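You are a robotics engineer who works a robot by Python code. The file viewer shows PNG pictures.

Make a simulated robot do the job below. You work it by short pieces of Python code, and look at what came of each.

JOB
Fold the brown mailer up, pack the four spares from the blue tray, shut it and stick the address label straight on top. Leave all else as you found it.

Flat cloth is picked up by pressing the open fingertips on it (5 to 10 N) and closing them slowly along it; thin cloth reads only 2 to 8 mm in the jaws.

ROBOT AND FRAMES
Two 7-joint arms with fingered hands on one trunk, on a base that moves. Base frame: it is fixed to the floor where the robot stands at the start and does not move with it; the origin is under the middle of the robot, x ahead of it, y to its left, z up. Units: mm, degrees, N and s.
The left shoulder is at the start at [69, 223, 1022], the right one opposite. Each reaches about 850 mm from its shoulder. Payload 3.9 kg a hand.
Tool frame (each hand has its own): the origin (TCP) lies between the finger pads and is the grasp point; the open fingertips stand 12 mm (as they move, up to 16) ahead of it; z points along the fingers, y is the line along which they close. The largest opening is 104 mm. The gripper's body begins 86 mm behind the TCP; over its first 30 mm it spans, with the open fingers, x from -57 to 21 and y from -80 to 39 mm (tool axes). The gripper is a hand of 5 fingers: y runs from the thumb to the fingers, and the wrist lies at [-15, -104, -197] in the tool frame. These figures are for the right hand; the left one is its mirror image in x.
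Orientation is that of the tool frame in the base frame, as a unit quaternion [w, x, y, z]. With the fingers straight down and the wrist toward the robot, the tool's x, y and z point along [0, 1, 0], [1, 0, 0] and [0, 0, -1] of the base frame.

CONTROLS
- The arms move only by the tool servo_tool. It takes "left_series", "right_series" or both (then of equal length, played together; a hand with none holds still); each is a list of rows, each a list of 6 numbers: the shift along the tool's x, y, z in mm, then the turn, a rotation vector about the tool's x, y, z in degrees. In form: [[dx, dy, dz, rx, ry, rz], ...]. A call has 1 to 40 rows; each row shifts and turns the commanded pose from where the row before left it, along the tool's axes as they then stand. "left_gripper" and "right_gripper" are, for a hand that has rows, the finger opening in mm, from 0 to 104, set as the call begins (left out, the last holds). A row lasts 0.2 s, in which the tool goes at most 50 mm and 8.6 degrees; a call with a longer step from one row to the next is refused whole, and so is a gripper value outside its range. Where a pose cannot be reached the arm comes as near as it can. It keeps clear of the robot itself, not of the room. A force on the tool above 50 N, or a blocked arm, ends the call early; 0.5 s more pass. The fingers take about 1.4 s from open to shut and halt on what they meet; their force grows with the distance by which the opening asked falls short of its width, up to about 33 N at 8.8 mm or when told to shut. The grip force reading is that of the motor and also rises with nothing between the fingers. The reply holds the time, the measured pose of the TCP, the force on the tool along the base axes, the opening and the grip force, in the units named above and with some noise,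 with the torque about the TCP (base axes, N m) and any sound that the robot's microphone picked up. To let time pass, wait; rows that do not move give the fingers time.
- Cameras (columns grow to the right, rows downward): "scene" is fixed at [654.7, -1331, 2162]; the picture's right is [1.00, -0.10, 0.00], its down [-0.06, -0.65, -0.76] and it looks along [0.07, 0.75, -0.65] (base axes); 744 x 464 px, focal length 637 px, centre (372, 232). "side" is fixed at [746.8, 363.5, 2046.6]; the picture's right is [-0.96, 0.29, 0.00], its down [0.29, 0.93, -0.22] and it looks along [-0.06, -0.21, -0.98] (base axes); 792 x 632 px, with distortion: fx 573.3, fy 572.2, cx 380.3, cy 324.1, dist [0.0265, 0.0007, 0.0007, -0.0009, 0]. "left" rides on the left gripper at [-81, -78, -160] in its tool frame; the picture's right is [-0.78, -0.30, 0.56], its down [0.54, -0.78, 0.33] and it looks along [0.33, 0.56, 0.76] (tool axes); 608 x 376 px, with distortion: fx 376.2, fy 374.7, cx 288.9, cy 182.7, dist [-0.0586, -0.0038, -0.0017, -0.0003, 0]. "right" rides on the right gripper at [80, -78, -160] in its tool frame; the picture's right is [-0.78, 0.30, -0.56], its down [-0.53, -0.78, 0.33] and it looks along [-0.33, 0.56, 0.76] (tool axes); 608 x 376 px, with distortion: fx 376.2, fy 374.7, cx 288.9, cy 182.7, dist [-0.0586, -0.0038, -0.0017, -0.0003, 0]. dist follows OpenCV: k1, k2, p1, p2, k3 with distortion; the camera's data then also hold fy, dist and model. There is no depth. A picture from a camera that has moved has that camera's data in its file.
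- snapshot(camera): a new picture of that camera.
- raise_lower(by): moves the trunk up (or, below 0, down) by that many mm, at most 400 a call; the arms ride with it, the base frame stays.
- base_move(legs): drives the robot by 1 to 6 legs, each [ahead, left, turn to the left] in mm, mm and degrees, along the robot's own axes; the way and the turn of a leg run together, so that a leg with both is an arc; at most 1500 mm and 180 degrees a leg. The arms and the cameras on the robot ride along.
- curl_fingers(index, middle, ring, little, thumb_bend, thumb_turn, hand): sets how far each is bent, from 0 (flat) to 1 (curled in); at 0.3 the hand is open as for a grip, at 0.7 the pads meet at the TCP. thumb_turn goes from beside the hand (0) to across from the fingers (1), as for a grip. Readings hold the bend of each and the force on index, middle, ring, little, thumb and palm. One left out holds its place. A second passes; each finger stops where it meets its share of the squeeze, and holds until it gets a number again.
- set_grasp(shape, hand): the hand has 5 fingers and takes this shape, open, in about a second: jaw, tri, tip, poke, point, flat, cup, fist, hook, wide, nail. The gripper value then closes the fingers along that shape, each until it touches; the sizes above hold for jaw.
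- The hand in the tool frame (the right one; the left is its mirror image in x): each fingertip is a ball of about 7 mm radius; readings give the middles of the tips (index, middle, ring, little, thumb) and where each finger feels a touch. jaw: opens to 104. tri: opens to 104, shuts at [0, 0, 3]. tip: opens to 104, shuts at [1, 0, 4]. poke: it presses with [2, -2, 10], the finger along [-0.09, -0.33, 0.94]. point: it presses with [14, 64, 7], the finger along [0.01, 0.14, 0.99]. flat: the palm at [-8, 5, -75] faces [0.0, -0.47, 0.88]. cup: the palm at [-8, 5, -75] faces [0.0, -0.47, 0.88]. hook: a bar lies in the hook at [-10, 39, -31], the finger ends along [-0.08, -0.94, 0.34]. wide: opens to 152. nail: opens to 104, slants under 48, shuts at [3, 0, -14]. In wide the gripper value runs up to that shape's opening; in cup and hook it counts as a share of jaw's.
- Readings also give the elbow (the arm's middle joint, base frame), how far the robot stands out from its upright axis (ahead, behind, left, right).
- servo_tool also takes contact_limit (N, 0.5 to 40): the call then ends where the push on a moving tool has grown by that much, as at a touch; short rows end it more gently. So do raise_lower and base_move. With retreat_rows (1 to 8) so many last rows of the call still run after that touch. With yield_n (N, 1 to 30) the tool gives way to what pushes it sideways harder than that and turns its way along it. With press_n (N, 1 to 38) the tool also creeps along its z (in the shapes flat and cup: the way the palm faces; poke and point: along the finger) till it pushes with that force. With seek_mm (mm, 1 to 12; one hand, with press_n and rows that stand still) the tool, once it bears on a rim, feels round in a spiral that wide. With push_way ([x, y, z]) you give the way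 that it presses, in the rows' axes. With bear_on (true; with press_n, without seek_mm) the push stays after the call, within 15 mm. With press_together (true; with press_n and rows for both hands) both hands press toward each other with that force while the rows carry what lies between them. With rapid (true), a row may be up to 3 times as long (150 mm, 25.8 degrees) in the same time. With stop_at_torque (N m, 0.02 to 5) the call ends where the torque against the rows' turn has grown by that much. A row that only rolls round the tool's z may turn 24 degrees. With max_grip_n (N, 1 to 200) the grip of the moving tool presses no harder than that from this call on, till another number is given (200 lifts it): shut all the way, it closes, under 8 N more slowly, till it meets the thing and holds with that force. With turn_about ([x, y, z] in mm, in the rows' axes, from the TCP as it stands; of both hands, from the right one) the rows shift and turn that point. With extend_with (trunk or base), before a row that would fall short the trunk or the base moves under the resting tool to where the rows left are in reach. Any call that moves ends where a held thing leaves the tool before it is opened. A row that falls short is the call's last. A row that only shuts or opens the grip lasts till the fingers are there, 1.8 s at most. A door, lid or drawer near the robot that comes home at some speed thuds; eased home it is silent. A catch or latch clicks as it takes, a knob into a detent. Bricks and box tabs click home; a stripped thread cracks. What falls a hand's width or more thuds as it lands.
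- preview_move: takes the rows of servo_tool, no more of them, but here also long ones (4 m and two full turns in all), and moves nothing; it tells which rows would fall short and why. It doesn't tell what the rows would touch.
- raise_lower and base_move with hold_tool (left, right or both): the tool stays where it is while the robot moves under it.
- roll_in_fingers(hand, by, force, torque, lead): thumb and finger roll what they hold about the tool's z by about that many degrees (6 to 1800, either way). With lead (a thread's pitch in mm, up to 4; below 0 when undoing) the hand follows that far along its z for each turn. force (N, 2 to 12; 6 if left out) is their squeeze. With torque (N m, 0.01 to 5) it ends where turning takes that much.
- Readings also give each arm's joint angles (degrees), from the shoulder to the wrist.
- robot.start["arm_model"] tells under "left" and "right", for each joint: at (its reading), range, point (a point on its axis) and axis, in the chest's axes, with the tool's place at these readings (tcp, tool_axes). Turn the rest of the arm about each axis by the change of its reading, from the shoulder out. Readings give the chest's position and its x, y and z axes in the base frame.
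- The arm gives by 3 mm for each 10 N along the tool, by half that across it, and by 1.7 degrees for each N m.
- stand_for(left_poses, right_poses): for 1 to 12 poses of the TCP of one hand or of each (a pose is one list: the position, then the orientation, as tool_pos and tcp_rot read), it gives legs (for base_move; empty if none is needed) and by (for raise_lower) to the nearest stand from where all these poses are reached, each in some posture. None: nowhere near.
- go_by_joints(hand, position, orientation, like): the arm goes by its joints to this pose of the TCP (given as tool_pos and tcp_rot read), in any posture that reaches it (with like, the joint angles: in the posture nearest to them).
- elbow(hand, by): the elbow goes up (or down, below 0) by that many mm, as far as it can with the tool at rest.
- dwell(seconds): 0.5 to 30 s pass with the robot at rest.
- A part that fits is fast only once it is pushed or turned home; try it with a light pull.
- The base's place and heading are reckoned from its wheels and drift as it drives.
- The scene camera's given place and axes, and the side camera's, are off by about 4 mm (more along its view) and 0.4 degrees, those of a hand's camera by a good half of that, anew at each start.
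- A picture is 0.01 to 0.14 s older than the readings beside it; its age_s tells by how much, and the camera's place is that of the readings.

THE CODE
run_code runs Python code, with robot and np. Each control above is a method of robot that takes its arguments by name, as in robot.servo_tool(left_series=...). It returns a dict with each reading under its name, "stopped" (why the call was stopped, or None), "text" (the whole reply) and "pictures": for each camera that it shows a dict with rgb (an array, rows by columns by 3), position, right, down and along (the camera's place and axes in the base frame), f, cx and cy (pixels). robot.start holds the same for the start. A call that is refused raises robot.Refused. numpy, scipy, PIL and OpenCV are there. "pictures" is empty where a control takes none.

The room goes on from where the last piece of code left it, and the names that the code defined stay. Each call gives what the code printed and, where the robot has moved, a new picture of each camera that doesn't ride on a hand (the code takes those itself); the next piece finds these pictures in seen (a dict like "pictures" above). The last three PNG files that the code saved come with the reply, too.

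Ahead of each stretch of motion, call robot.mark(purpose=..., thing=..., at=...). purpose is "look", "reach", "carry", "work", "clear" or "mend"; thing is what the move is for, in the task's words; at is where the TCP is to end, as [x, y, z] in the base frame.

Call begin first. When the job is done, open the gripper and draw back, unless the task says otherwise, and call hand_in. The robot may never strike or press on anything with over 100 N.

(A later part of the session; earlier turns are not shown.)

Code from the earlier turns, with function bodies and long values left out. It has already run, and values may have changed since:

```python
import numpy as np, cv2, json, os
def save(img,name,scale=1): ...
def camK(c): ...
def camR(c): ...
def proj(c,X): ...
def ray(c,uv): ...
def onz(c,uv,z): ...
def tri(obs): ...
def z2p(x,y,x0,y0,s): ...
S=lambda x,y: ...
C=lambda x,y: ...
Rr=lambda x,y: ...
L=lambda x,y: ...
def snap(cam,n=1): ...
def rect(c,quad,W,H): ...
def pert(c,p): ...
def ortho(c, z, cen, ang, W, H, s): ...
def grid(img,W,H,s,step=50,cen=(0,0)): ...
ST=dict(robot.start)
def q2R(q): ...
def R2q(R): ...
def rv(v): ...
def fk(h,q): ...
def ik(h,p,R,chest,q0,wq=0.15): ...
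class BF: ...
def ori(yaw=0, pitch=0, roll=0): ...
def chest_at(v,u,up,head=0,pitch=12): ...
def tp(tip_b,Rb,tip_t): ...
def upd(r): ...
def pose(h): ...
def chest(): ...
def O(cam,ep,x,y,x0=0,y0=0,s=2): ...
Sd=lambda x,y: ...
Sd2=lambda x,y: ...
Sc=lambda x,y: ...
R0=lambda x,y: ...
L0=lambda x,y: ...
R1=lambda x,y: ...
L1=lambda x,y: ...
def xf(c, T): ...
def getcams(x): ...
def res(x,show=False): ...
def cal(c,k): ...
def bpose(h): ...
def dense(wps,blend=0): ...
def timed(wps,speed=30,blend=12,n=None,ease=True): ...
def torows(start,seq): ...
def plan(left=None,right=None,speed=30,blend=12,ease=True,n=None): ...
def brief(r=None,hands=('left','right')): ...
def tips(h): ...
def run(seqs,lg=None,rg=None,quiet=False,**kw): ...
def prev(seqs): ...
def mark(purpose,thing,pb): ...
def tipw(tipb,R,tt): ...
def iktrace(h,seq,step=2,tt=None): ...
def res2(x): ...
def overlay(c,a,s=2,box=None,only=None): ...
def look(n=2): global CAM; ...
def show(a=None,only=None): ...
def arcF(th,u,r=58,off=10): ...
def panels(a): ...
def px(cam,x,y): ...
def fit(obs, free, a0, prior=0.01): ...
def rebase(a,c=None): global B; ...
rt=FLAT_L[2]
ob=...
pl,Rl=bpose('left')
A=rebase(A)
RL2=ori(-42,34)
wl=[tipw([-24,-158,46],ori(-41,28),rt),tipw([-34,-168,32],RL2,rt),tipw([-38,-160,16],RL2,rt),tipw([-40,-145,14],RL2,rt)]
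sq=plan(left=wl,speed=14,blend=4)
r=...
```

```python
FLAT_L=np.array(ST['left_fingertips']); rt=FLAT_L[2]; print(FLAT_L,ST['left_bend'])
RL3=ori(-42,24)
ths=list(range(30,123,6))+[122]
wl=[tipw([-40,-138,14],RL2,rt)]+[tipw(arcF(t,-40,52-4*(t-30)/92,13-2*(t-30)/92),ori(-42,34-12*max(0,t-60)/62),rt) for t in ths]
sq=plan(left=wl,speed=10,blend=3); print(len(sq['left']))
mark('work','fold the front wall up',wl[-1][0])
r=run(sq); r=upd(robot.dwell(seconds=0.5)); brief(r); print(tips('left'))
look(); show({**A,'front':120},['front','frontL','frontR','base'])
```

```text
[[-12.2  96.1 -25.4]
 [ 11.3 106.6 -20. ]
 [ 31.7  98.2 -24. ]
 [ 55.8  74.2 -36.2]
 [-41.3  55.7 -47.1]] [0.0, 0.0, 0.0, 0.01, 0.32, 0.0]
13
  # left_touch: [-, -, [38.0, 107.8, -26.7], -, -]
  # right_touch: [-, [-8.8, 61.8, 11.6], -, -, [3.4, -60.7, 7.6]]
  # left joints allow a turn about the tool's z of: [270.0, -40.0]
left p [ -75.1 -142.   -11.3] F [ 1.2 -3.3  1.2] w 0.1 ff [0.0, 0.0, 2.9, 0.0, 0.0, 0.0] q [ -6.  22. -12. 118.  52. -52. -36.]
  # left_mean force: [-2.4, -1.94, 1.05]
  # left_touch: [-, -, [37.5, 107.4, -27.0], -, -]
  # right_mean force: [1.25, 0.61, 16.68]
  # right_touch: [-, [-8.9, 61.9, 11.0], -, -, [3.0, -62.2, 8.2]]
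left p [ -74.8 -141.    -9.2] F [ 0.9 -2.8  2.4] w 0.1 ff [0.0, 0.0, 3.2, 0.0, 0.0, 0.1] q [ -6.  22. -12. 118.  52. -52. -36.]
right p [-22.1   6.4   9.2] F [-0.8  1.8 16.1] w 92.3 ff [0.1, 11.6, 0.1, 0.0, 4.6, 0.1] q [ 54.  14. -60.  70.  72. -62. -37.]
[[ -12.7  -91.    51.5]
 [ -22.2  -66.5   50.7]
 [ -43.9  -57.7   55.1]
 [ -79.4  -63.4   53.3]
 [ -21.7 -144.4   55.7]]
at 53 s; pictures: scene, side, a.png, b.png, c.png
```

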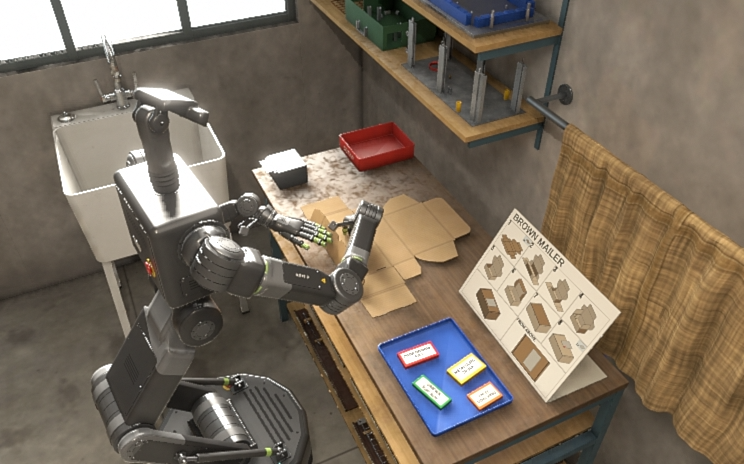

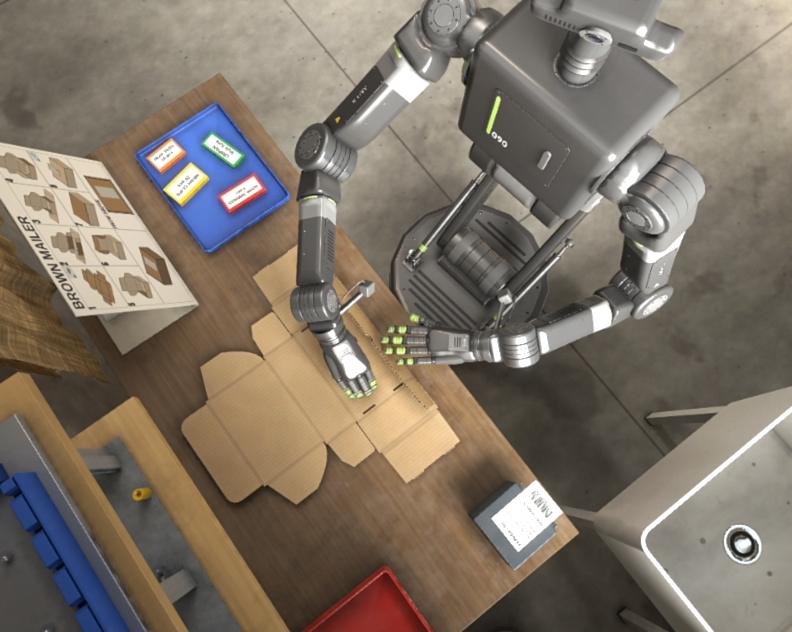

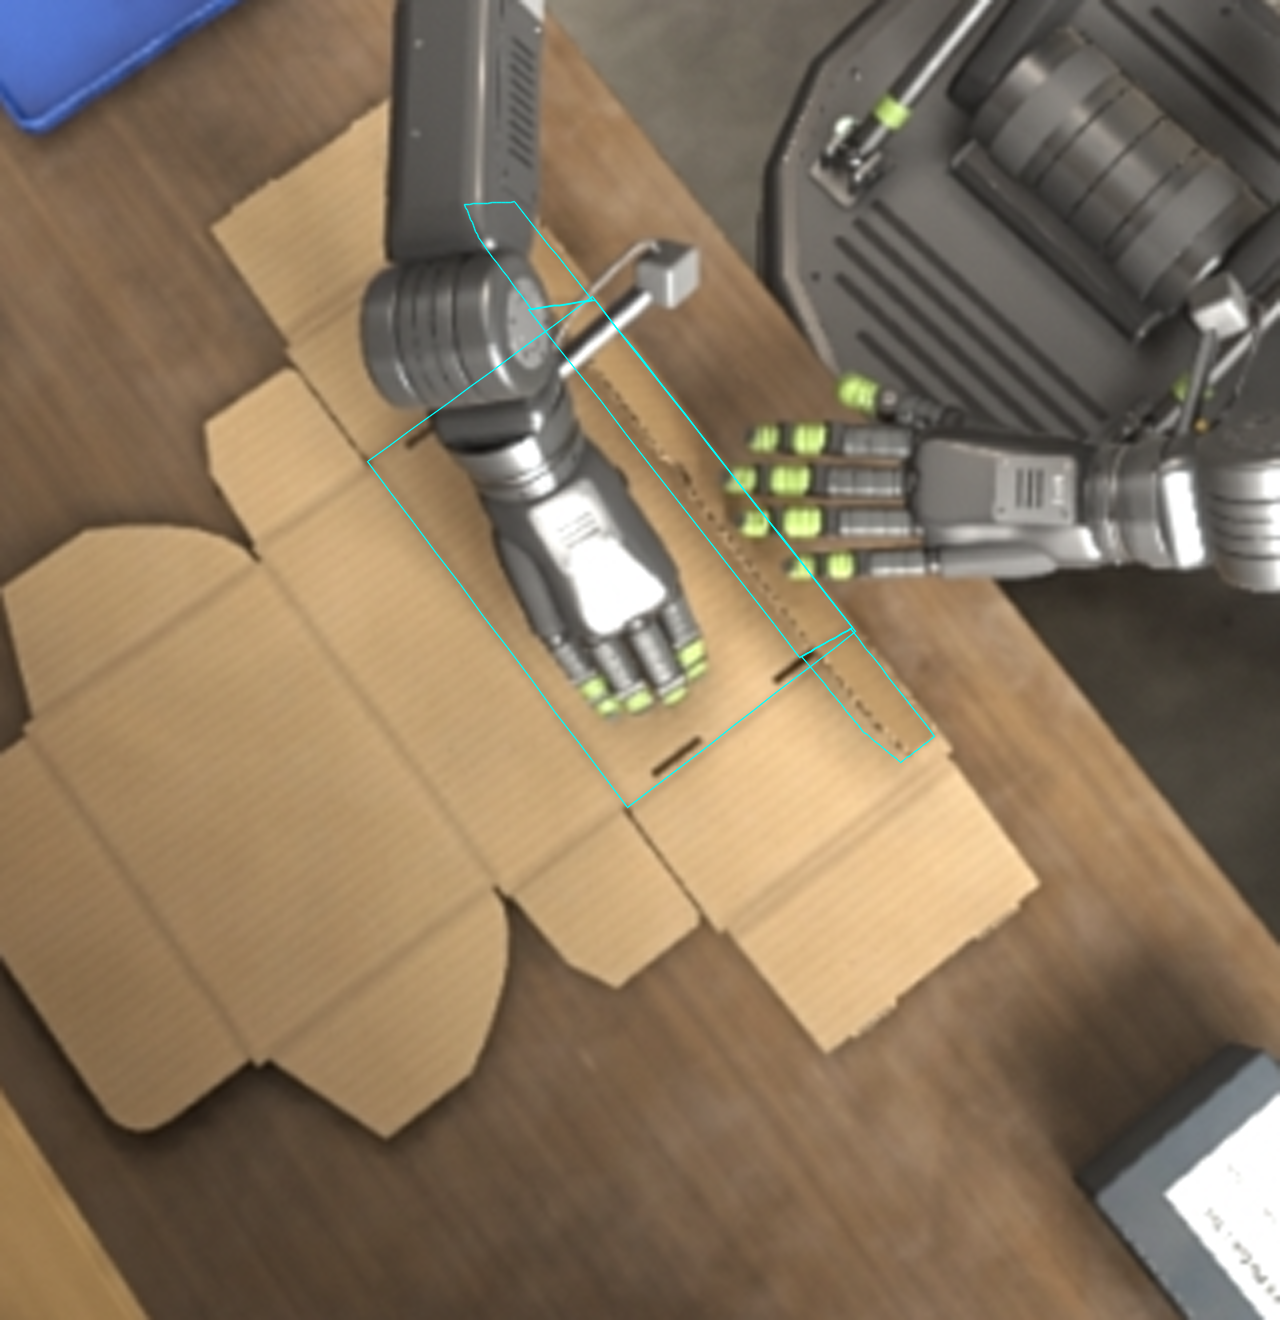

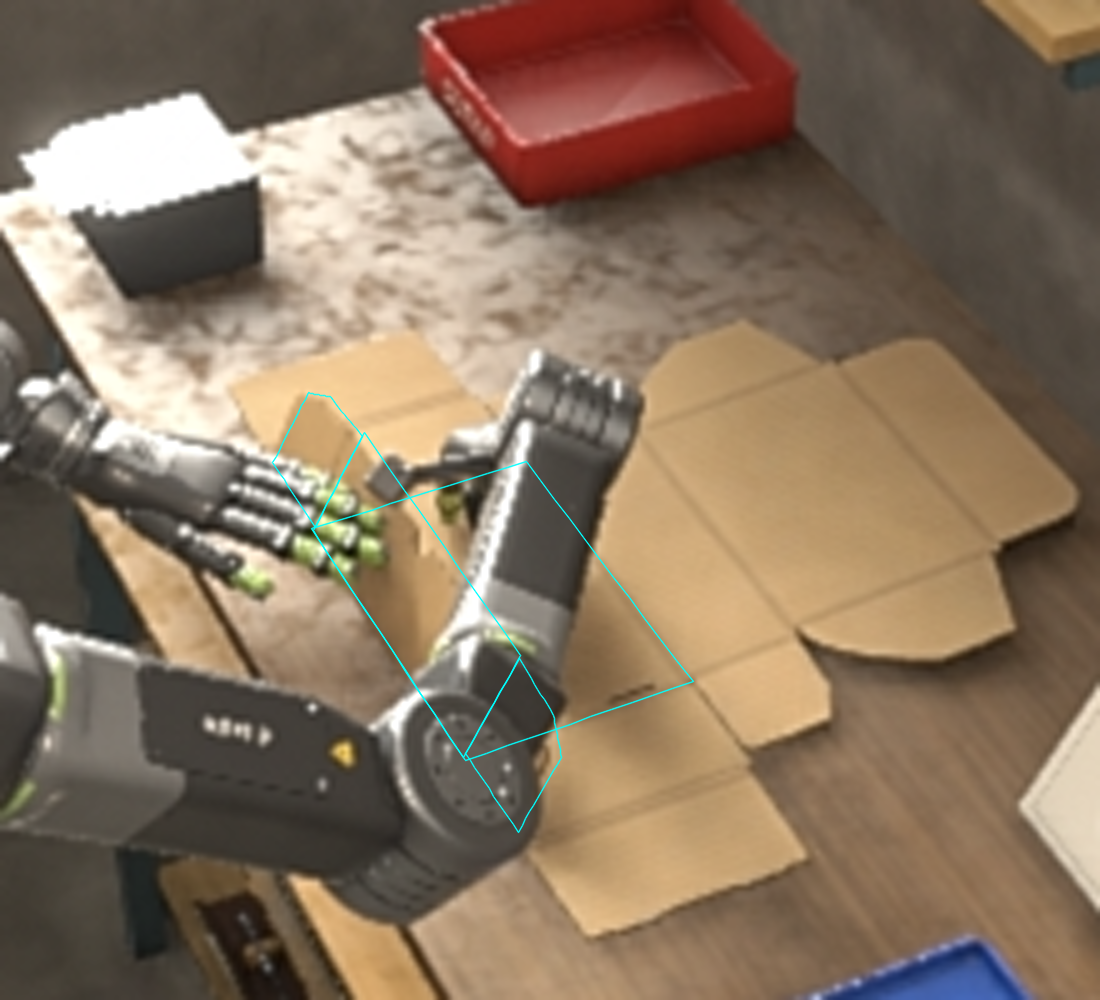

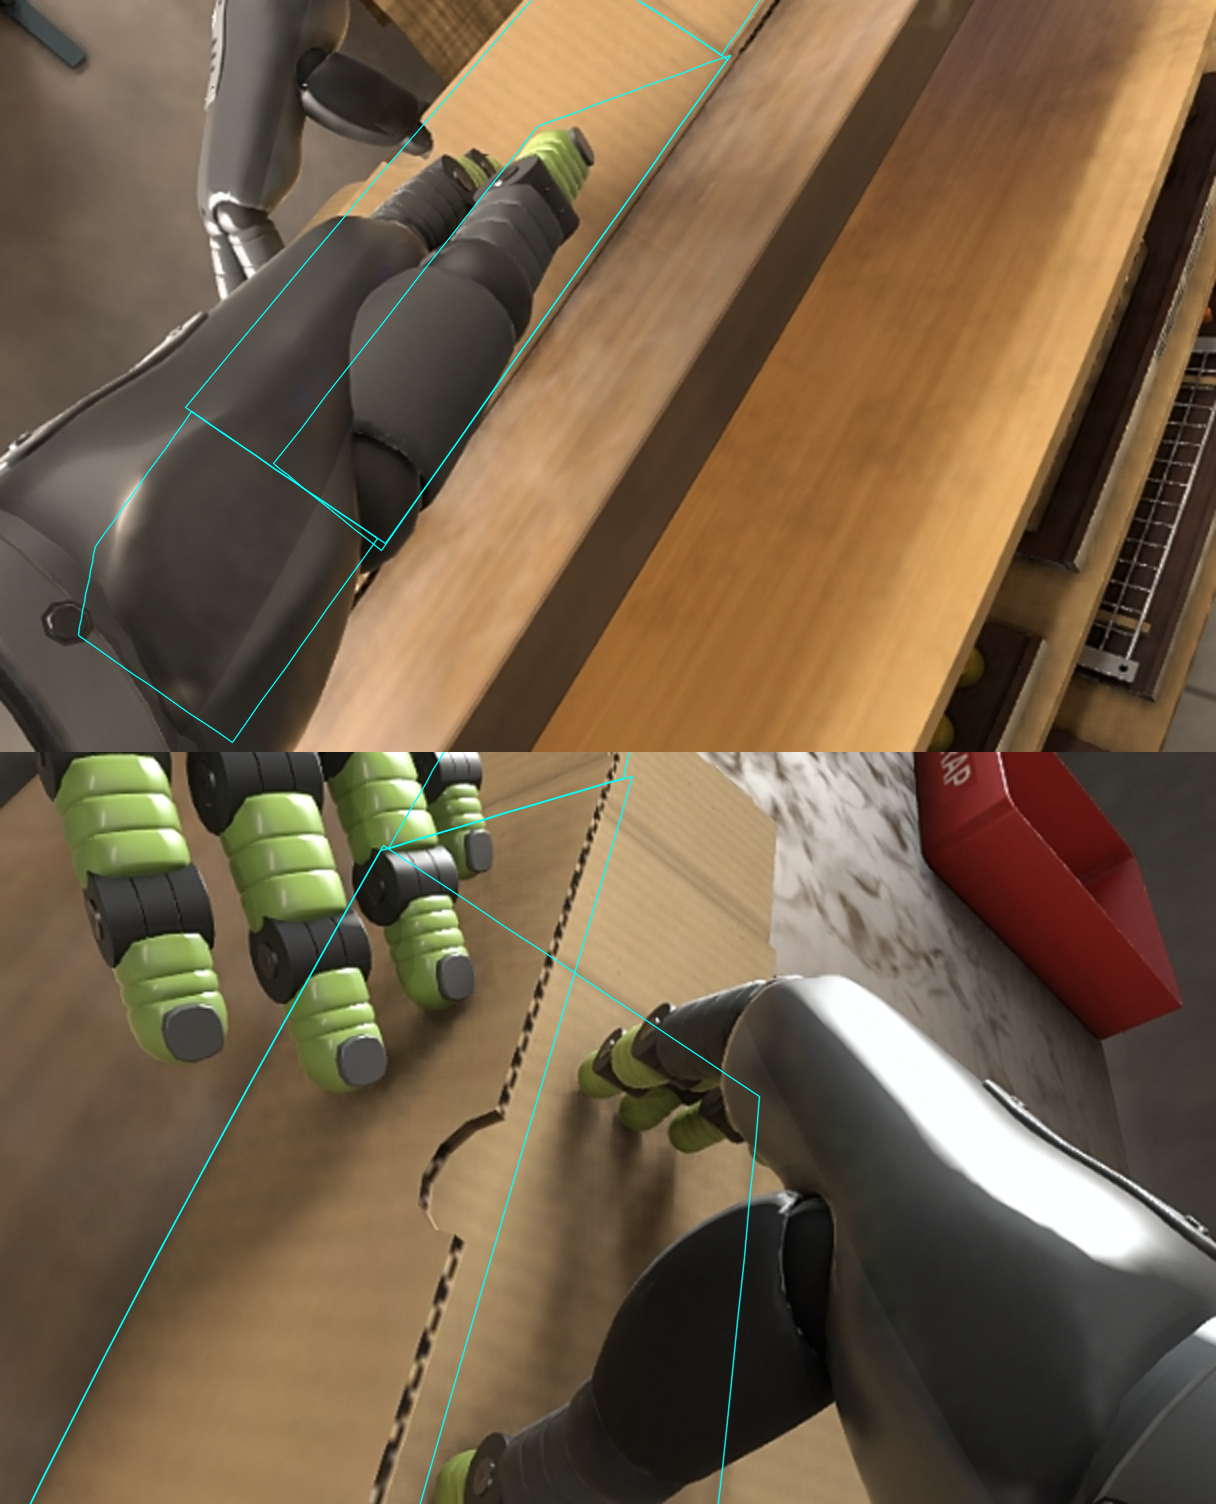

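```python
pl,Rl=bpose('left')
mark('clear','front wall of the mailer',pl+[0,-70,-14])
r=run(plan(left=[(pl+[0,-25,4],Rl),(pl+[0,-50,-3],Rl),(pl+[0,-70,-14],Rl)],speed=12,blend=5)); r=upd(robot.dwell(seconds=0.5)); brief(r); print(tips('left'))
look(); show({**A,'front':75},['front','frontL','frontR','base'])
```

```text
# right_touch: [-, [-9.3, 62.4, 10.8], -, -, [3.5, -62.4, 7.7]]
  # left joints allow a turn about the tool's z of: [270.0, -40.0]
left p [ -74.6 -211.9  -25.1] F [ 0.5 -0.7 -0.6] w 0.1 ff [0.0, 0.0, 0.1, 0.0, 0.1, 0.1] q [-21.  24. -10. 125.  52. -47. -39.]
  # left_mean force: [0.07, 0.07, 0.0]
  # right_mean force: [1.48, -1.0, 16.51]
  # right_touch: [-, [-9.2, 61.6, 10.4], -, -, [3.7, -62.3, 8.8]]
left p [ -74.4 -211.8  -25.1] F [-0.5 -0.5 -0.3] w 0.1 ff [0.0, 0.0, 0.0, 0.1, 0.0, 0.0] q [-20.  24. -10. 125.  52. -47. -39.]
right p [-21.6   6.2   9.1] F [ 1.7  1.8 16.2] w 91.1 ff [0.0, 12.9, 0.1, 0.1, 3.5, 0.1] q [ 54.  14. -60.  70.  72. -62. -37.]
[[ -12.6 -160.9   35.1]
 [ -22.3 -136.4   34. ]
 [ -45.4 -129.4   33.7]
 [ -79.5 -133.6   36.5]
 [ -21.5 -214.3   39.8]]
at 57 s; pictures: scene, side, a.png, b.png, c.png
```

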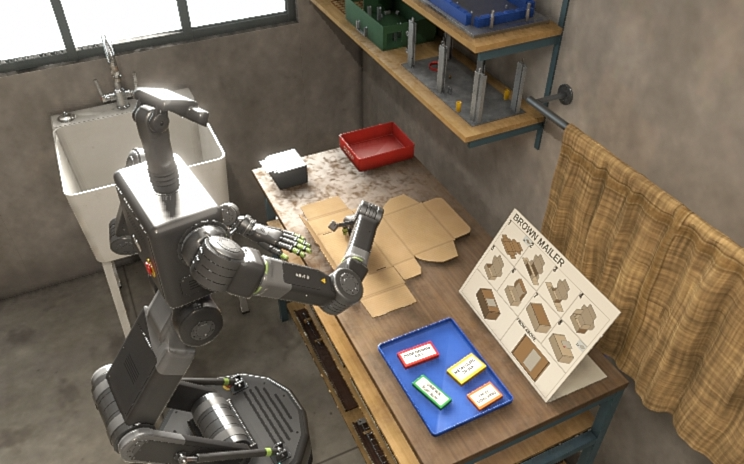

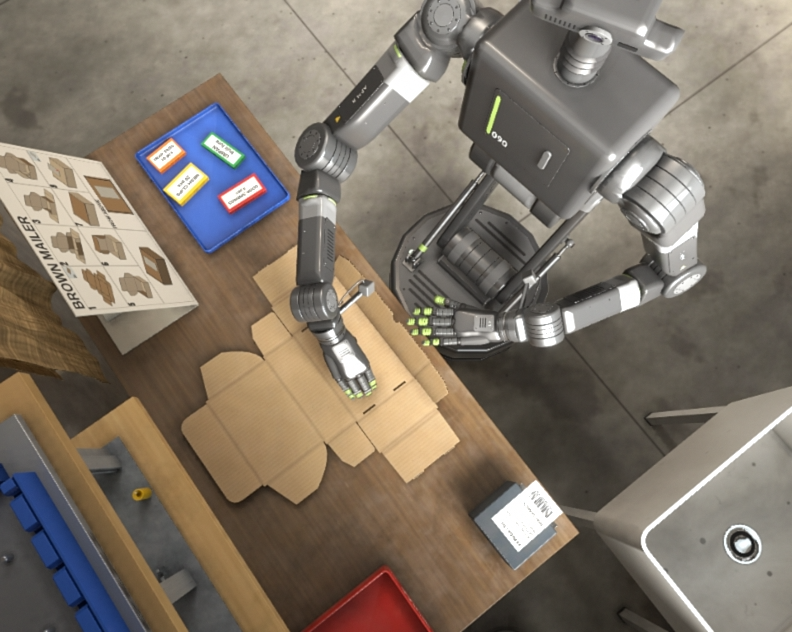

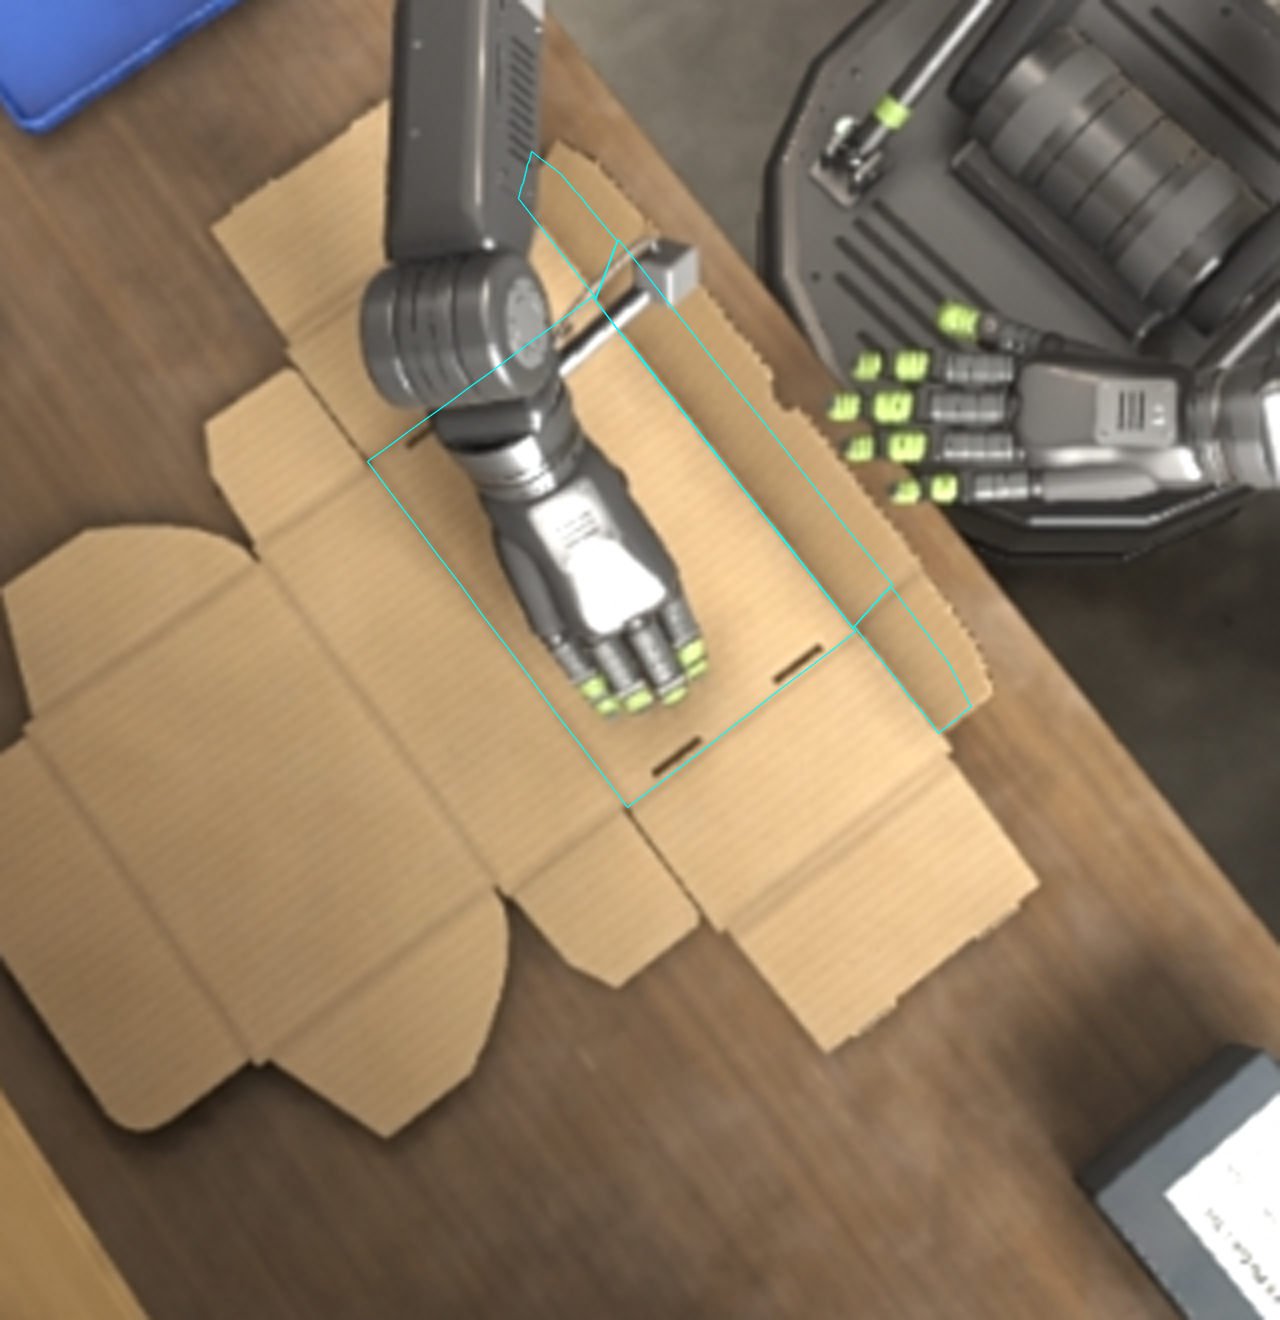

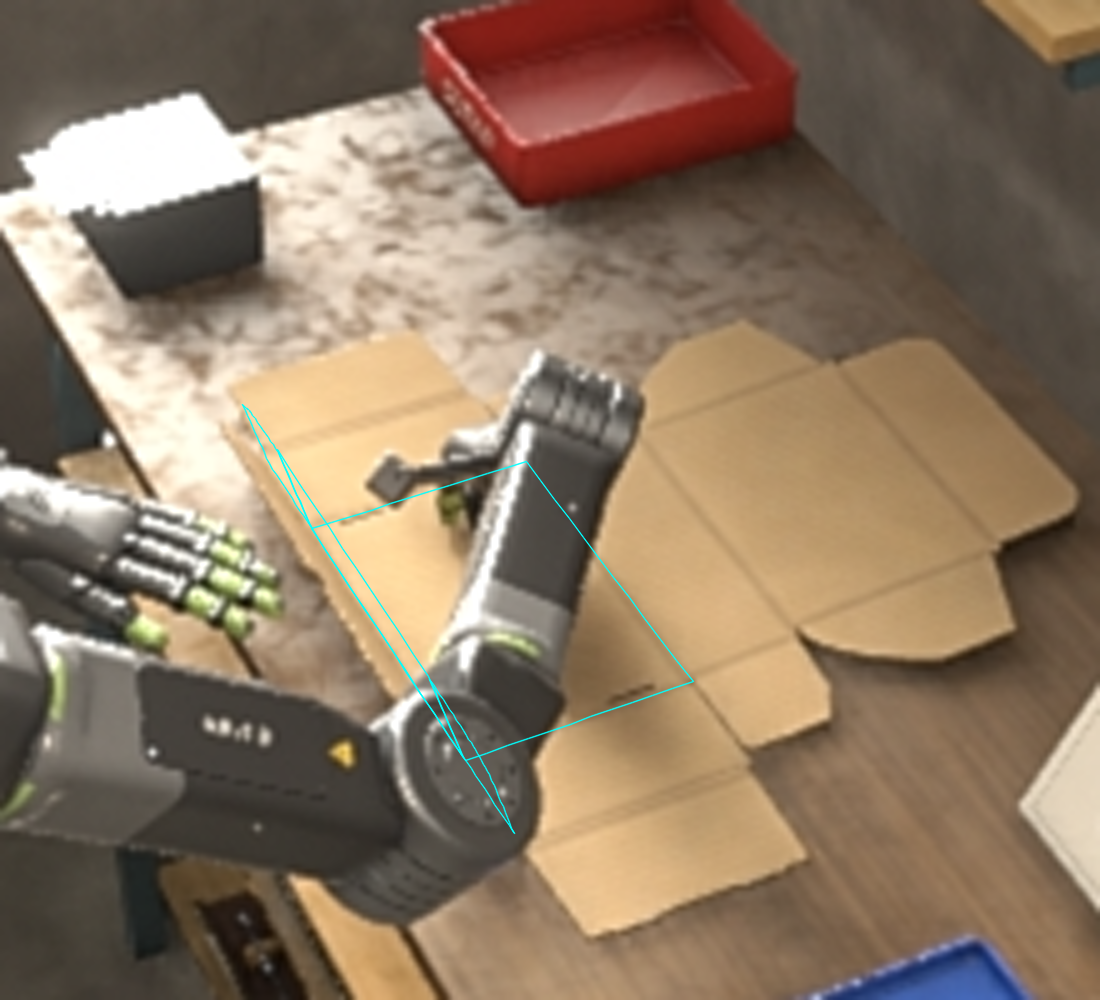

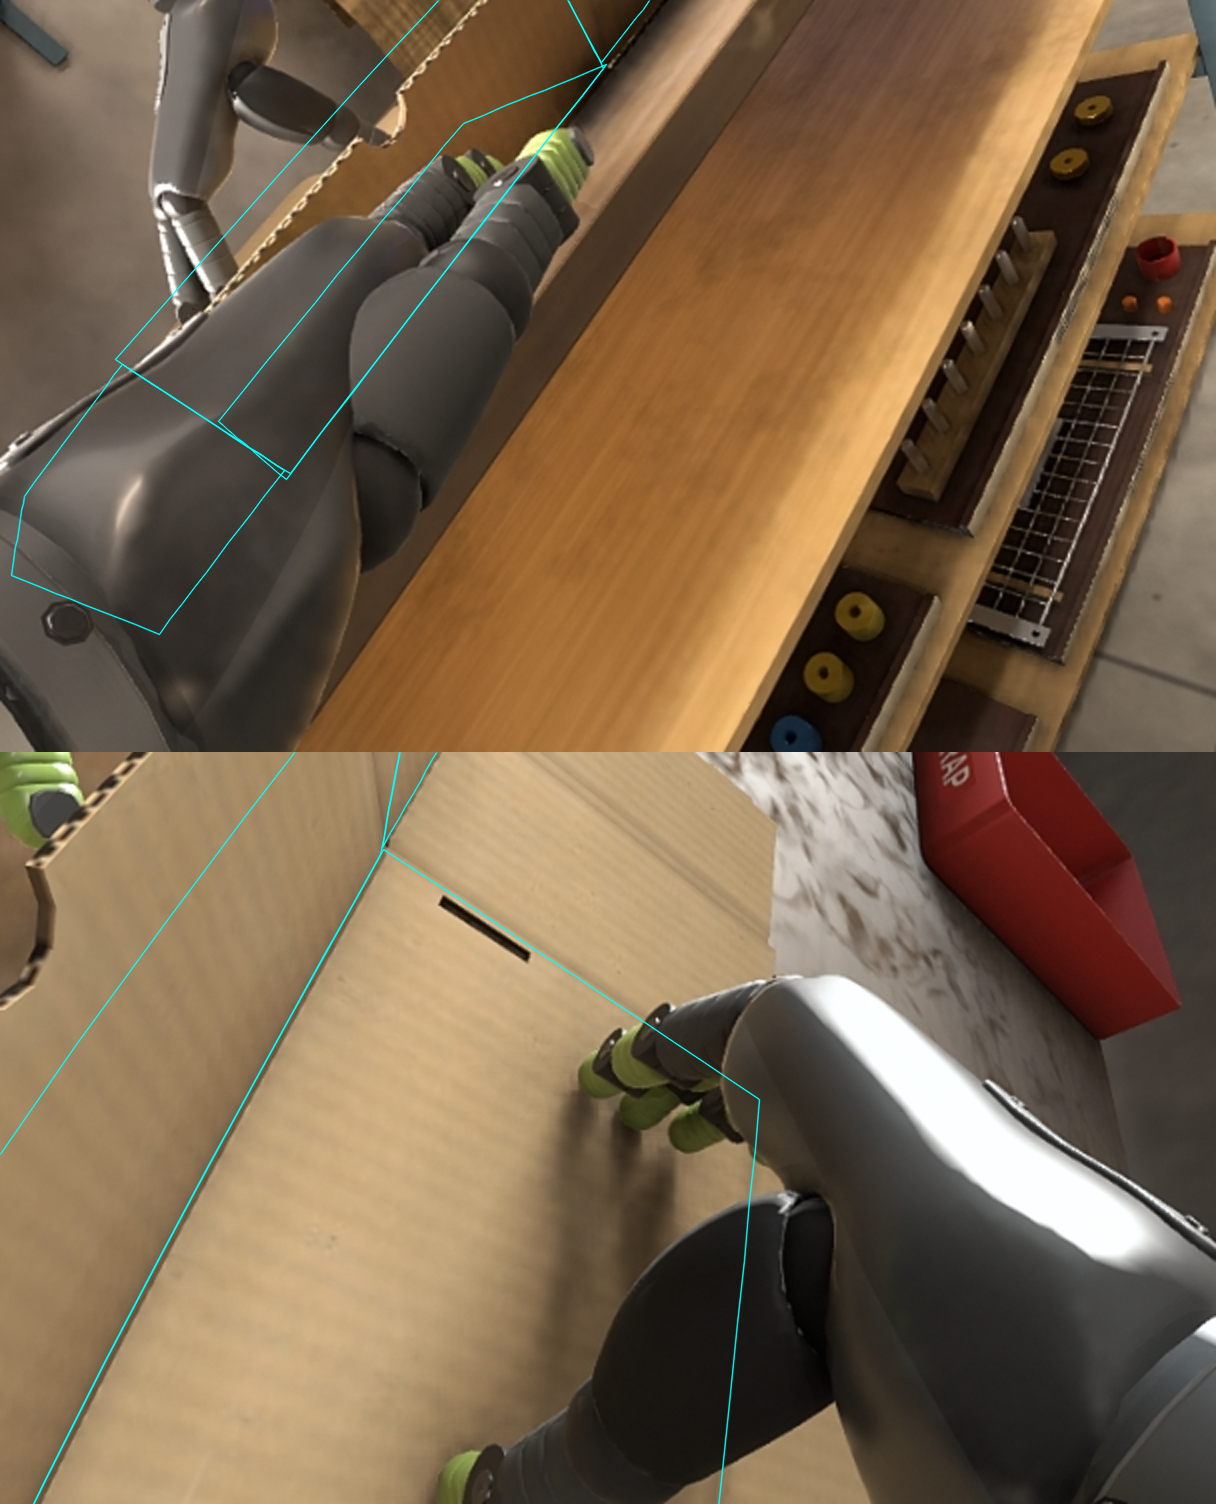

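```python
ob=[('side','front',(2,3),740,332),('side','front',(2,3),860,487),('side','frontL',2,991,690),('side','frontR',2,560,142),('left','front',(2,3),450,40),('left','front',(2,3),280,230),('right','front',(2,3),100,808),('scene','frontL',2,220,420)]
A=fit(ob,['front'],{**A,'front':60})
p,R=bpose('right'); z0=p[2]
mark('work','hold the mailer base down',[-20,37,10])
# the commanded pose lies about 9 mm under the measured one while it presses
r=run(plan(right=[(p+[0,0,19],R),(p+[0,31,19],R),(p+[0,31,0],R)],speed=12,blend=4)); print(tips('right'))
ths=list(range(58,166,6))+[166]
wl=[tipw(arcF(t,-42,50,11),ori(-42,22-12*max(0,t-90)/76),rt) for t in ths]
mark('work','fold the front wall up',wl[-1][0])
r=run(plan(left=wl,speed=10,blend=3)); r=upd(robot.dwell(seconds=1)); brief(r); print(tips('left'))
look(); show({**A,'front':160},['front','frontL','frontR','base'])
```

```text
{'front': 59.0, 'du': 0.0, 'dv': 0.0, 'yaw': 0.0, 'back': 6.4, 'lid': -5.0}
res [0.7 0.  0.4 1.5 2.6 2.  8.6 0.3]
  # right_touch: [-, [-9.7, 60.8, 11.2], -, -, [0.3, -60.5, 7.8]]
  # right joints allow a turn about the tool's z of: [140.0, -30.0]
right p [-23.   35.3   9.5] F [ 3.8 -2.7 15. ] w 94.9 ff [0.0, 13.2, 0.0, 0.0, 1.6, 0.1] q [ 57.  10. -58.  59.  75. -62. -44.]
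[[-82.8  34.6   8.6]
 [-80.   51.    8. ]
 [-79.9  68.9  10.7]
 [-75.7  83.5  30. ]
 [ 36.8  30.3   6.8]]
  # left_touch: [-, [12.8, 110.7, -18.3], [33.3, 104.3, -26.3], -, -]
  # right_touch: [-, [-10.0, 65.9, 10.8], -, -, [0.6, -59.2, 8.3]]
  # left joints allow a turn about the tool's z of: [200.0, -50.0]
left p [ -78.6 -121.7  -12.7] F [-1.3 -9.5  7.6] w 0.1 ff [0.0, 1.2, 10.6, 0.1, 0.0, 0.1] q [  4.  20. -16. 115.  42. -66. -27.]
  # left_mean force: [-8.08, -3.6, 8.85]
  # left_touch: [-, [13.5, 106.5, -13.3], [35.6, 103.7, -23.5], -, -]
  # right_mean force: [4.63, 0.58, 13.81]
  # right_touch: [-, [-8.0, 64.7, 10.7], -, -, [3.2, -62.4, 7.3]]
left p [ -77.1 -119.9  -10.2] F [ 1.4 -7.7  8.8] w 0.1 ff [0.0, 1.5, 11.2, 0.0, 0.0, 0.1] q [  4.  20. -16. 115.  42. -66. -28.]
right p [-22.7  38.6   7.6] F [-0.8  5.  13.8] w 93.0 ff [0.0, 10.7, 0.1, 0.0, 3.0, 0.0] q [ 57.  10. -58.  60.  74. -62. -44.]
[[  -7.3  -63.8   34.7]
 [ -17.6  -41.6   29.2]
 [ -37.2  -31.5   38.1]
 [ -73.1  -35.    41.7]
 [ -15.8 -116.    46.9]]
at 63 s; pictures: scene, side, a.png, b.png, c.png
```

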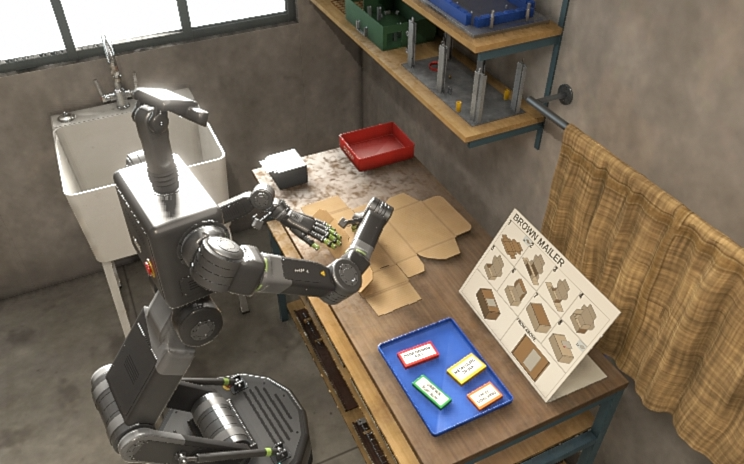

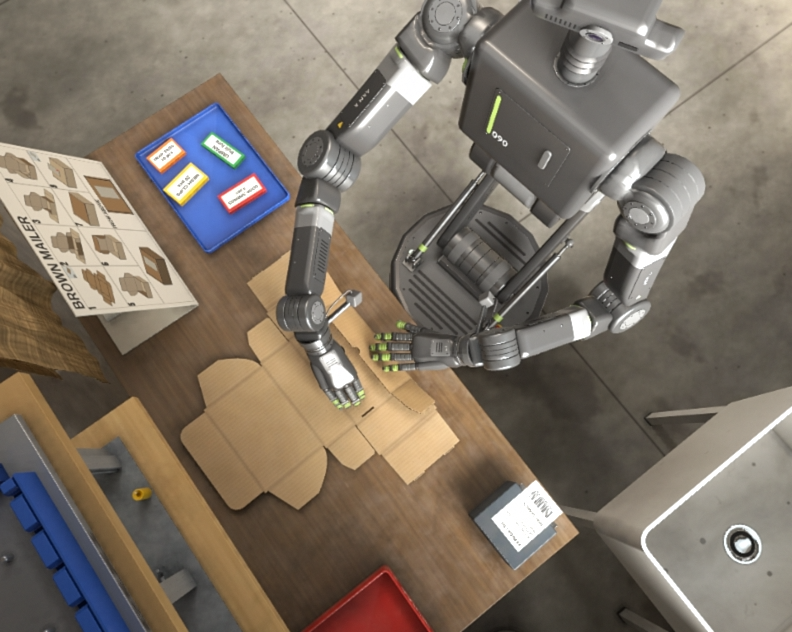

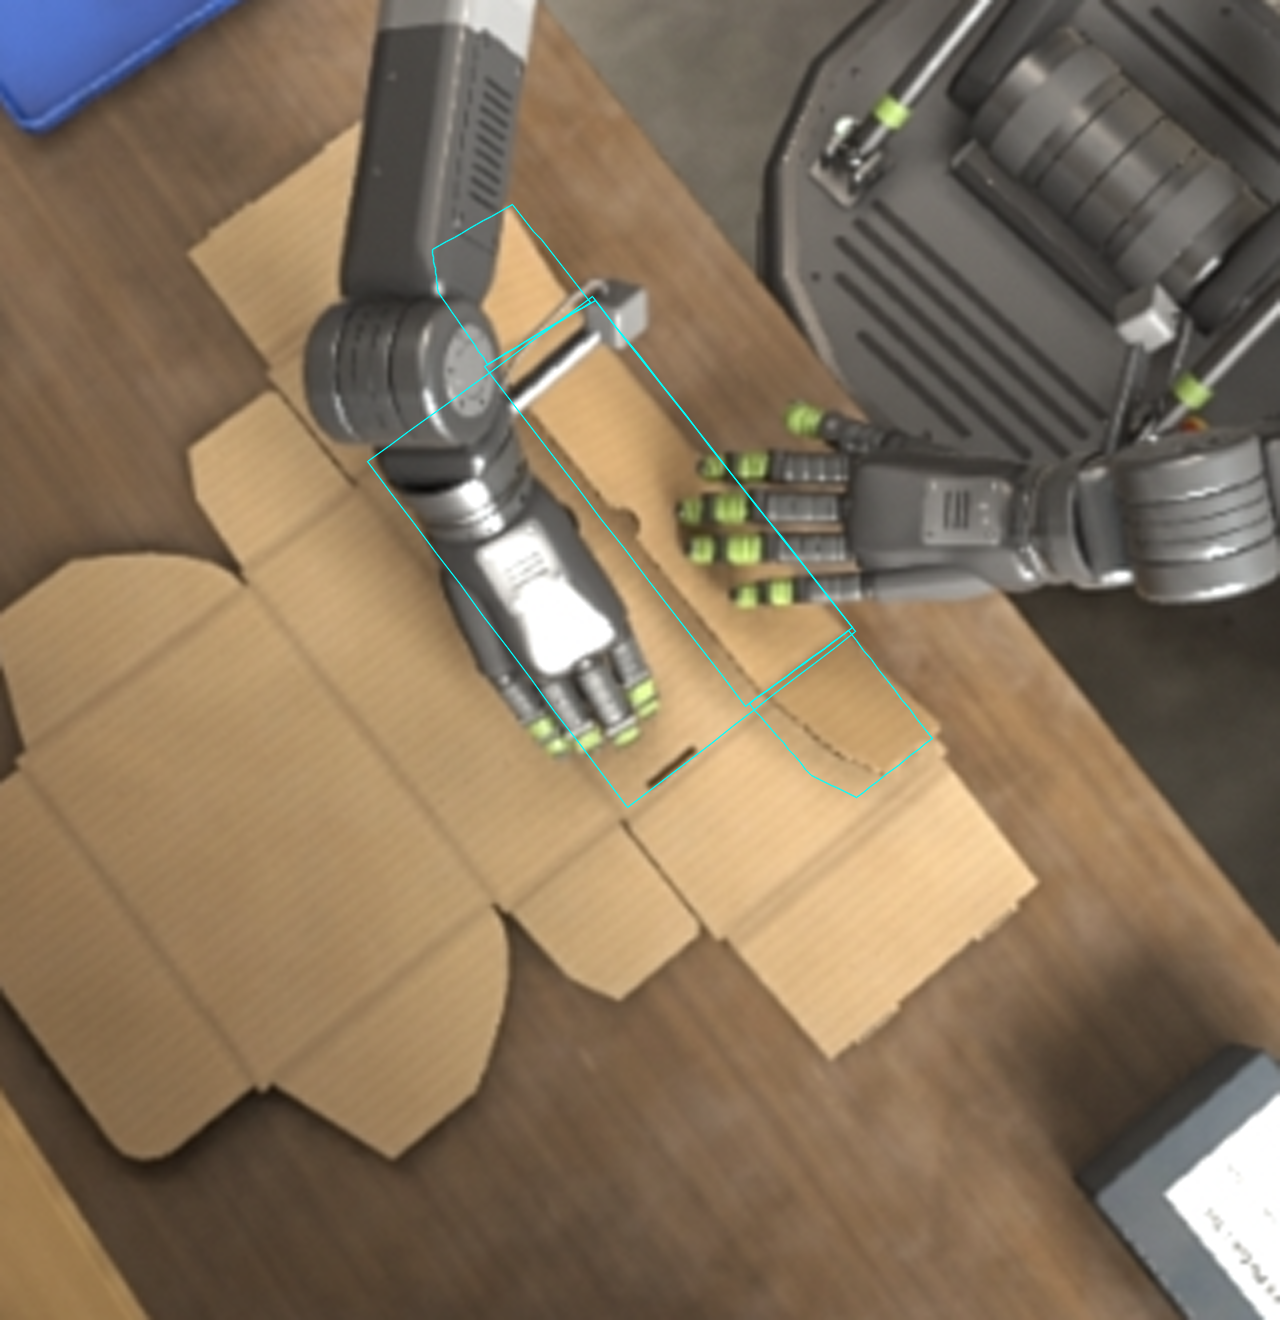

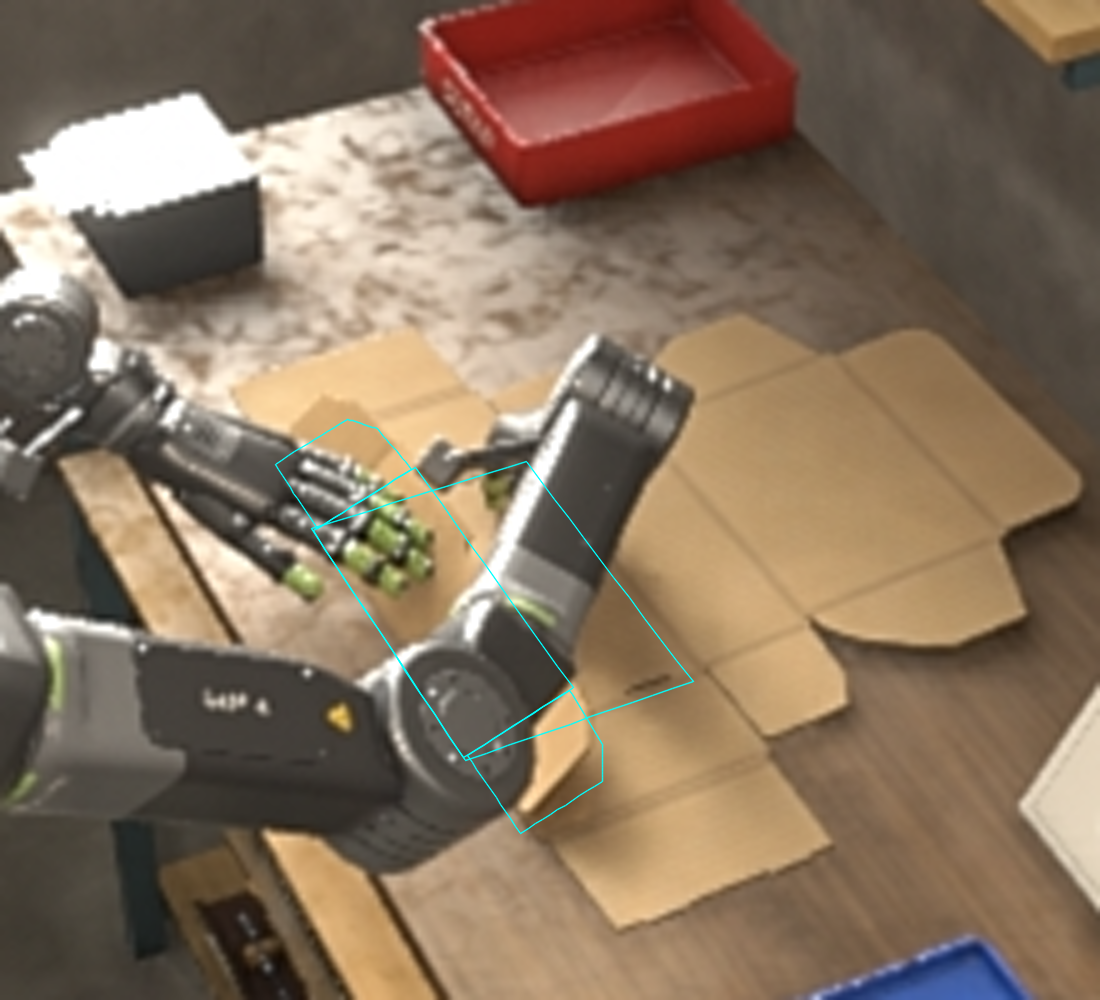

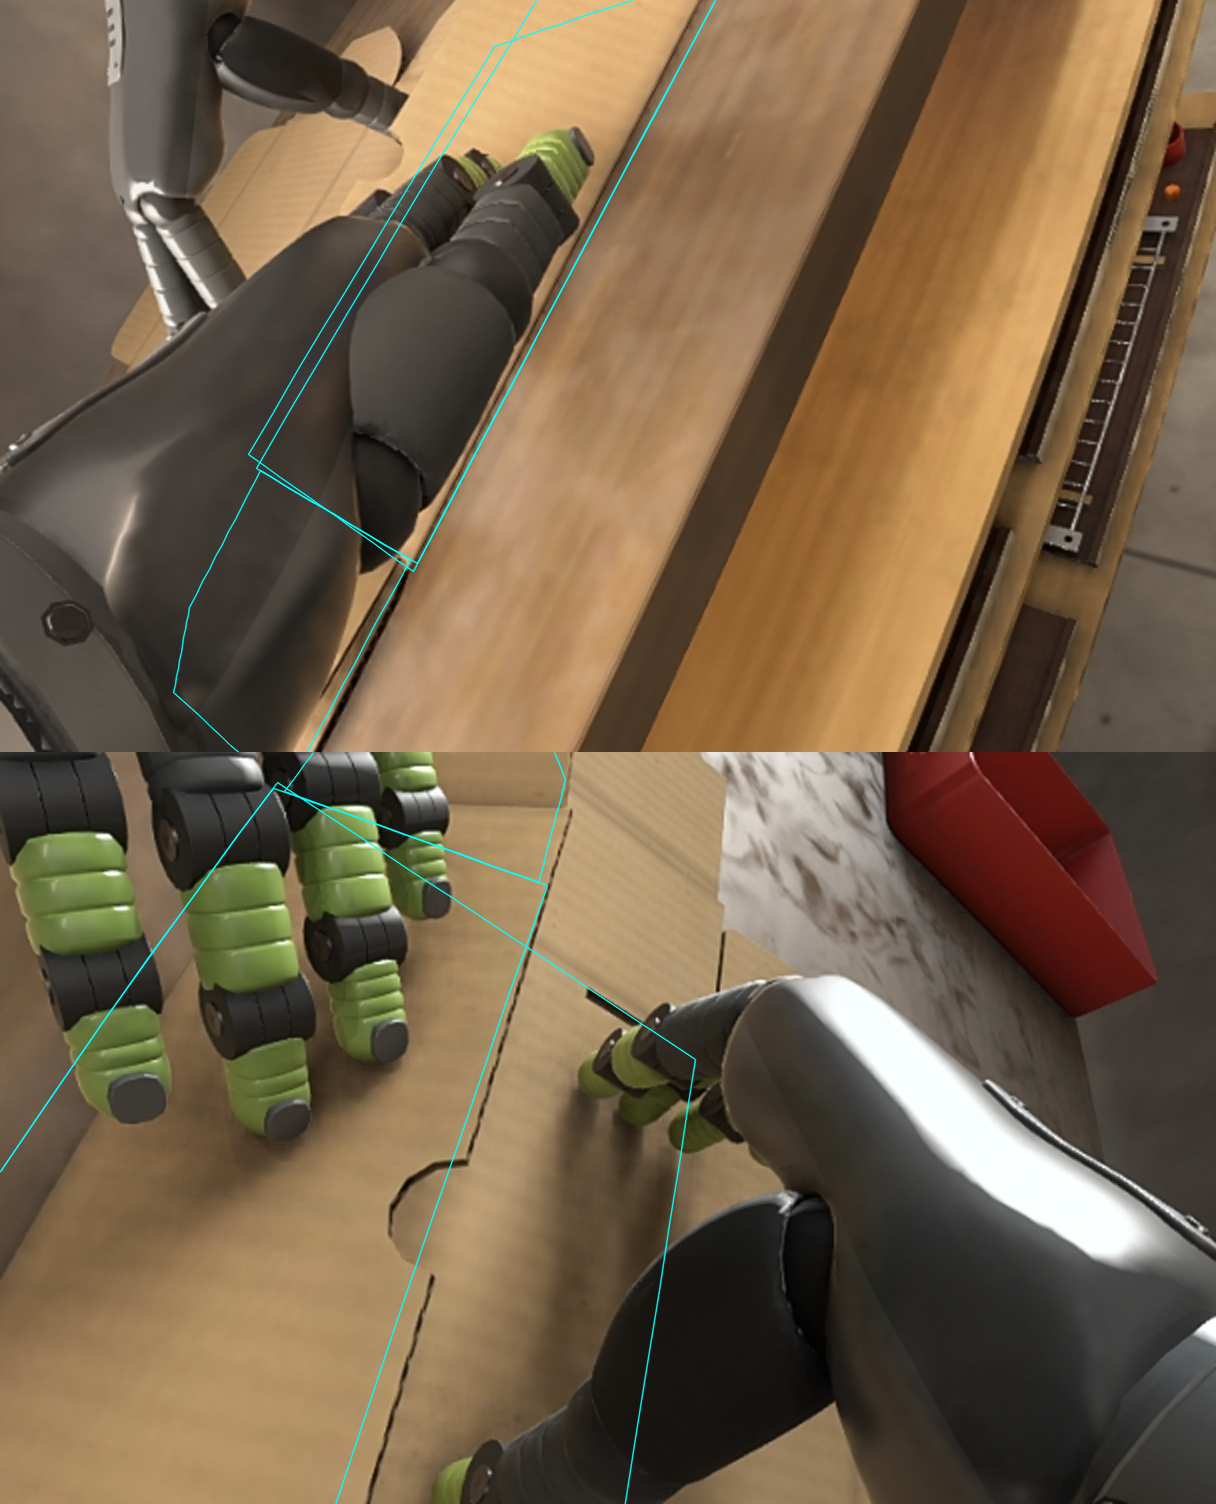

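```python
ob=[('side','base',3,622,820),('side','inL',1,1038,882),('side','inL',2,832,1059),('side','inR',2,187,253),('side','base',2,357,487),('scene','inR',1,622,928),('scene','inR',2,831,846),('scene','base',2,708,668),
('side','front',(2,3),590,483),('side','front',(2,3),700,620),('side','front',3,762,700),('side','frontL',2,884,773),('right','front',3,570,808),('right','front',(2,3),490,1080),('right','front',(2,3),395,1410),('scene','frontL',2,325,394),('scene','frontR',2,589,748)]
A2=fit(ob,['du','dv','yaw','front','frontL','frontR'],{**A,'front':150})
pl,Rl=bpose('left')
wl=[(pl+[0,-6,14],Rl),(pl+[0,-22,26],Rl),(pl+[0,-45,28],Rl),(pl+[0,-85,15],Rl)]
mark('clear','front wall of the mailer',wl[-1][0])
r=run(plan(left=wl,speed=13,blend=5)); r=upd(robot.dwell(seconds=0.5)); brief(r); print(tips('left'))
look(); show({**A2,'front':85,'frontL':0,'frontR':0},['front','frontL','frontR','base'])
```

```text
{'front': 140.4, 'du': -2.9, 'dv': 8.3, 'yaw': 1.8, 'back': 6.4, 'lid': -5.0, 'frontL': -10.8, 'frontR': -11.7}
res [1.  0.1 0.1 0.6 1.4 0.1 1.3 0.6 0.6 0.1 1.3 0.5 0.7 0.  0.6 0.7 0.8]
  # right_touch: [-, [-8.0, 61.0, 11.3], -, -, [3.6, -62.1, 7.9]]
  # left joints allow a turn about the tool's z of: [270.0, -40.0]
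left p [ -77.3 -204.1   -1.4] F [ 0.5  0.1 -0.3] w 0.1 ff [0.0, 0.1, 0.0, 0.0, 0.0, 0.0] q [-10.  23. -14. 130.  38. -68. -22.]
  # left_mean force: [0.1, -0.08, -0.17]
  # right_mean force: [0.84, 1.71, 15.35]
  # right_touch: [-, [-7.7, 60.9, 11.6], -, -, [3.4, -61.8, 8.6]]
left p [ -77.1 -203.9   -1.4] F [ 0.4 -0.3  1. ] w 0.1 ff [0.0, 0.0, 0.1, 0.1, 0.0, 0.1] q [-10.  23. -14. 130.  38. -68. -22.]
right p [-24.3  38.2   9.8] F [-1.3  1.4 15.3] w 92.9 ff [0.0, 10.7, 0.0, 0.0, 4.4, 0.0] q [ 57.  10. -58.  60.  74. -62. -44.]
[[  -7.7 -144.8   40.2]
 [ -17.9 -121.1   36.1]
 [ -40.2 -114.8   38.9]
 [ -74.  -116.7   46.8]
 [ -15.2 -196.6   54.7]]
at 67 s; pictures: scene, side, a.png, b.png, c.png
```

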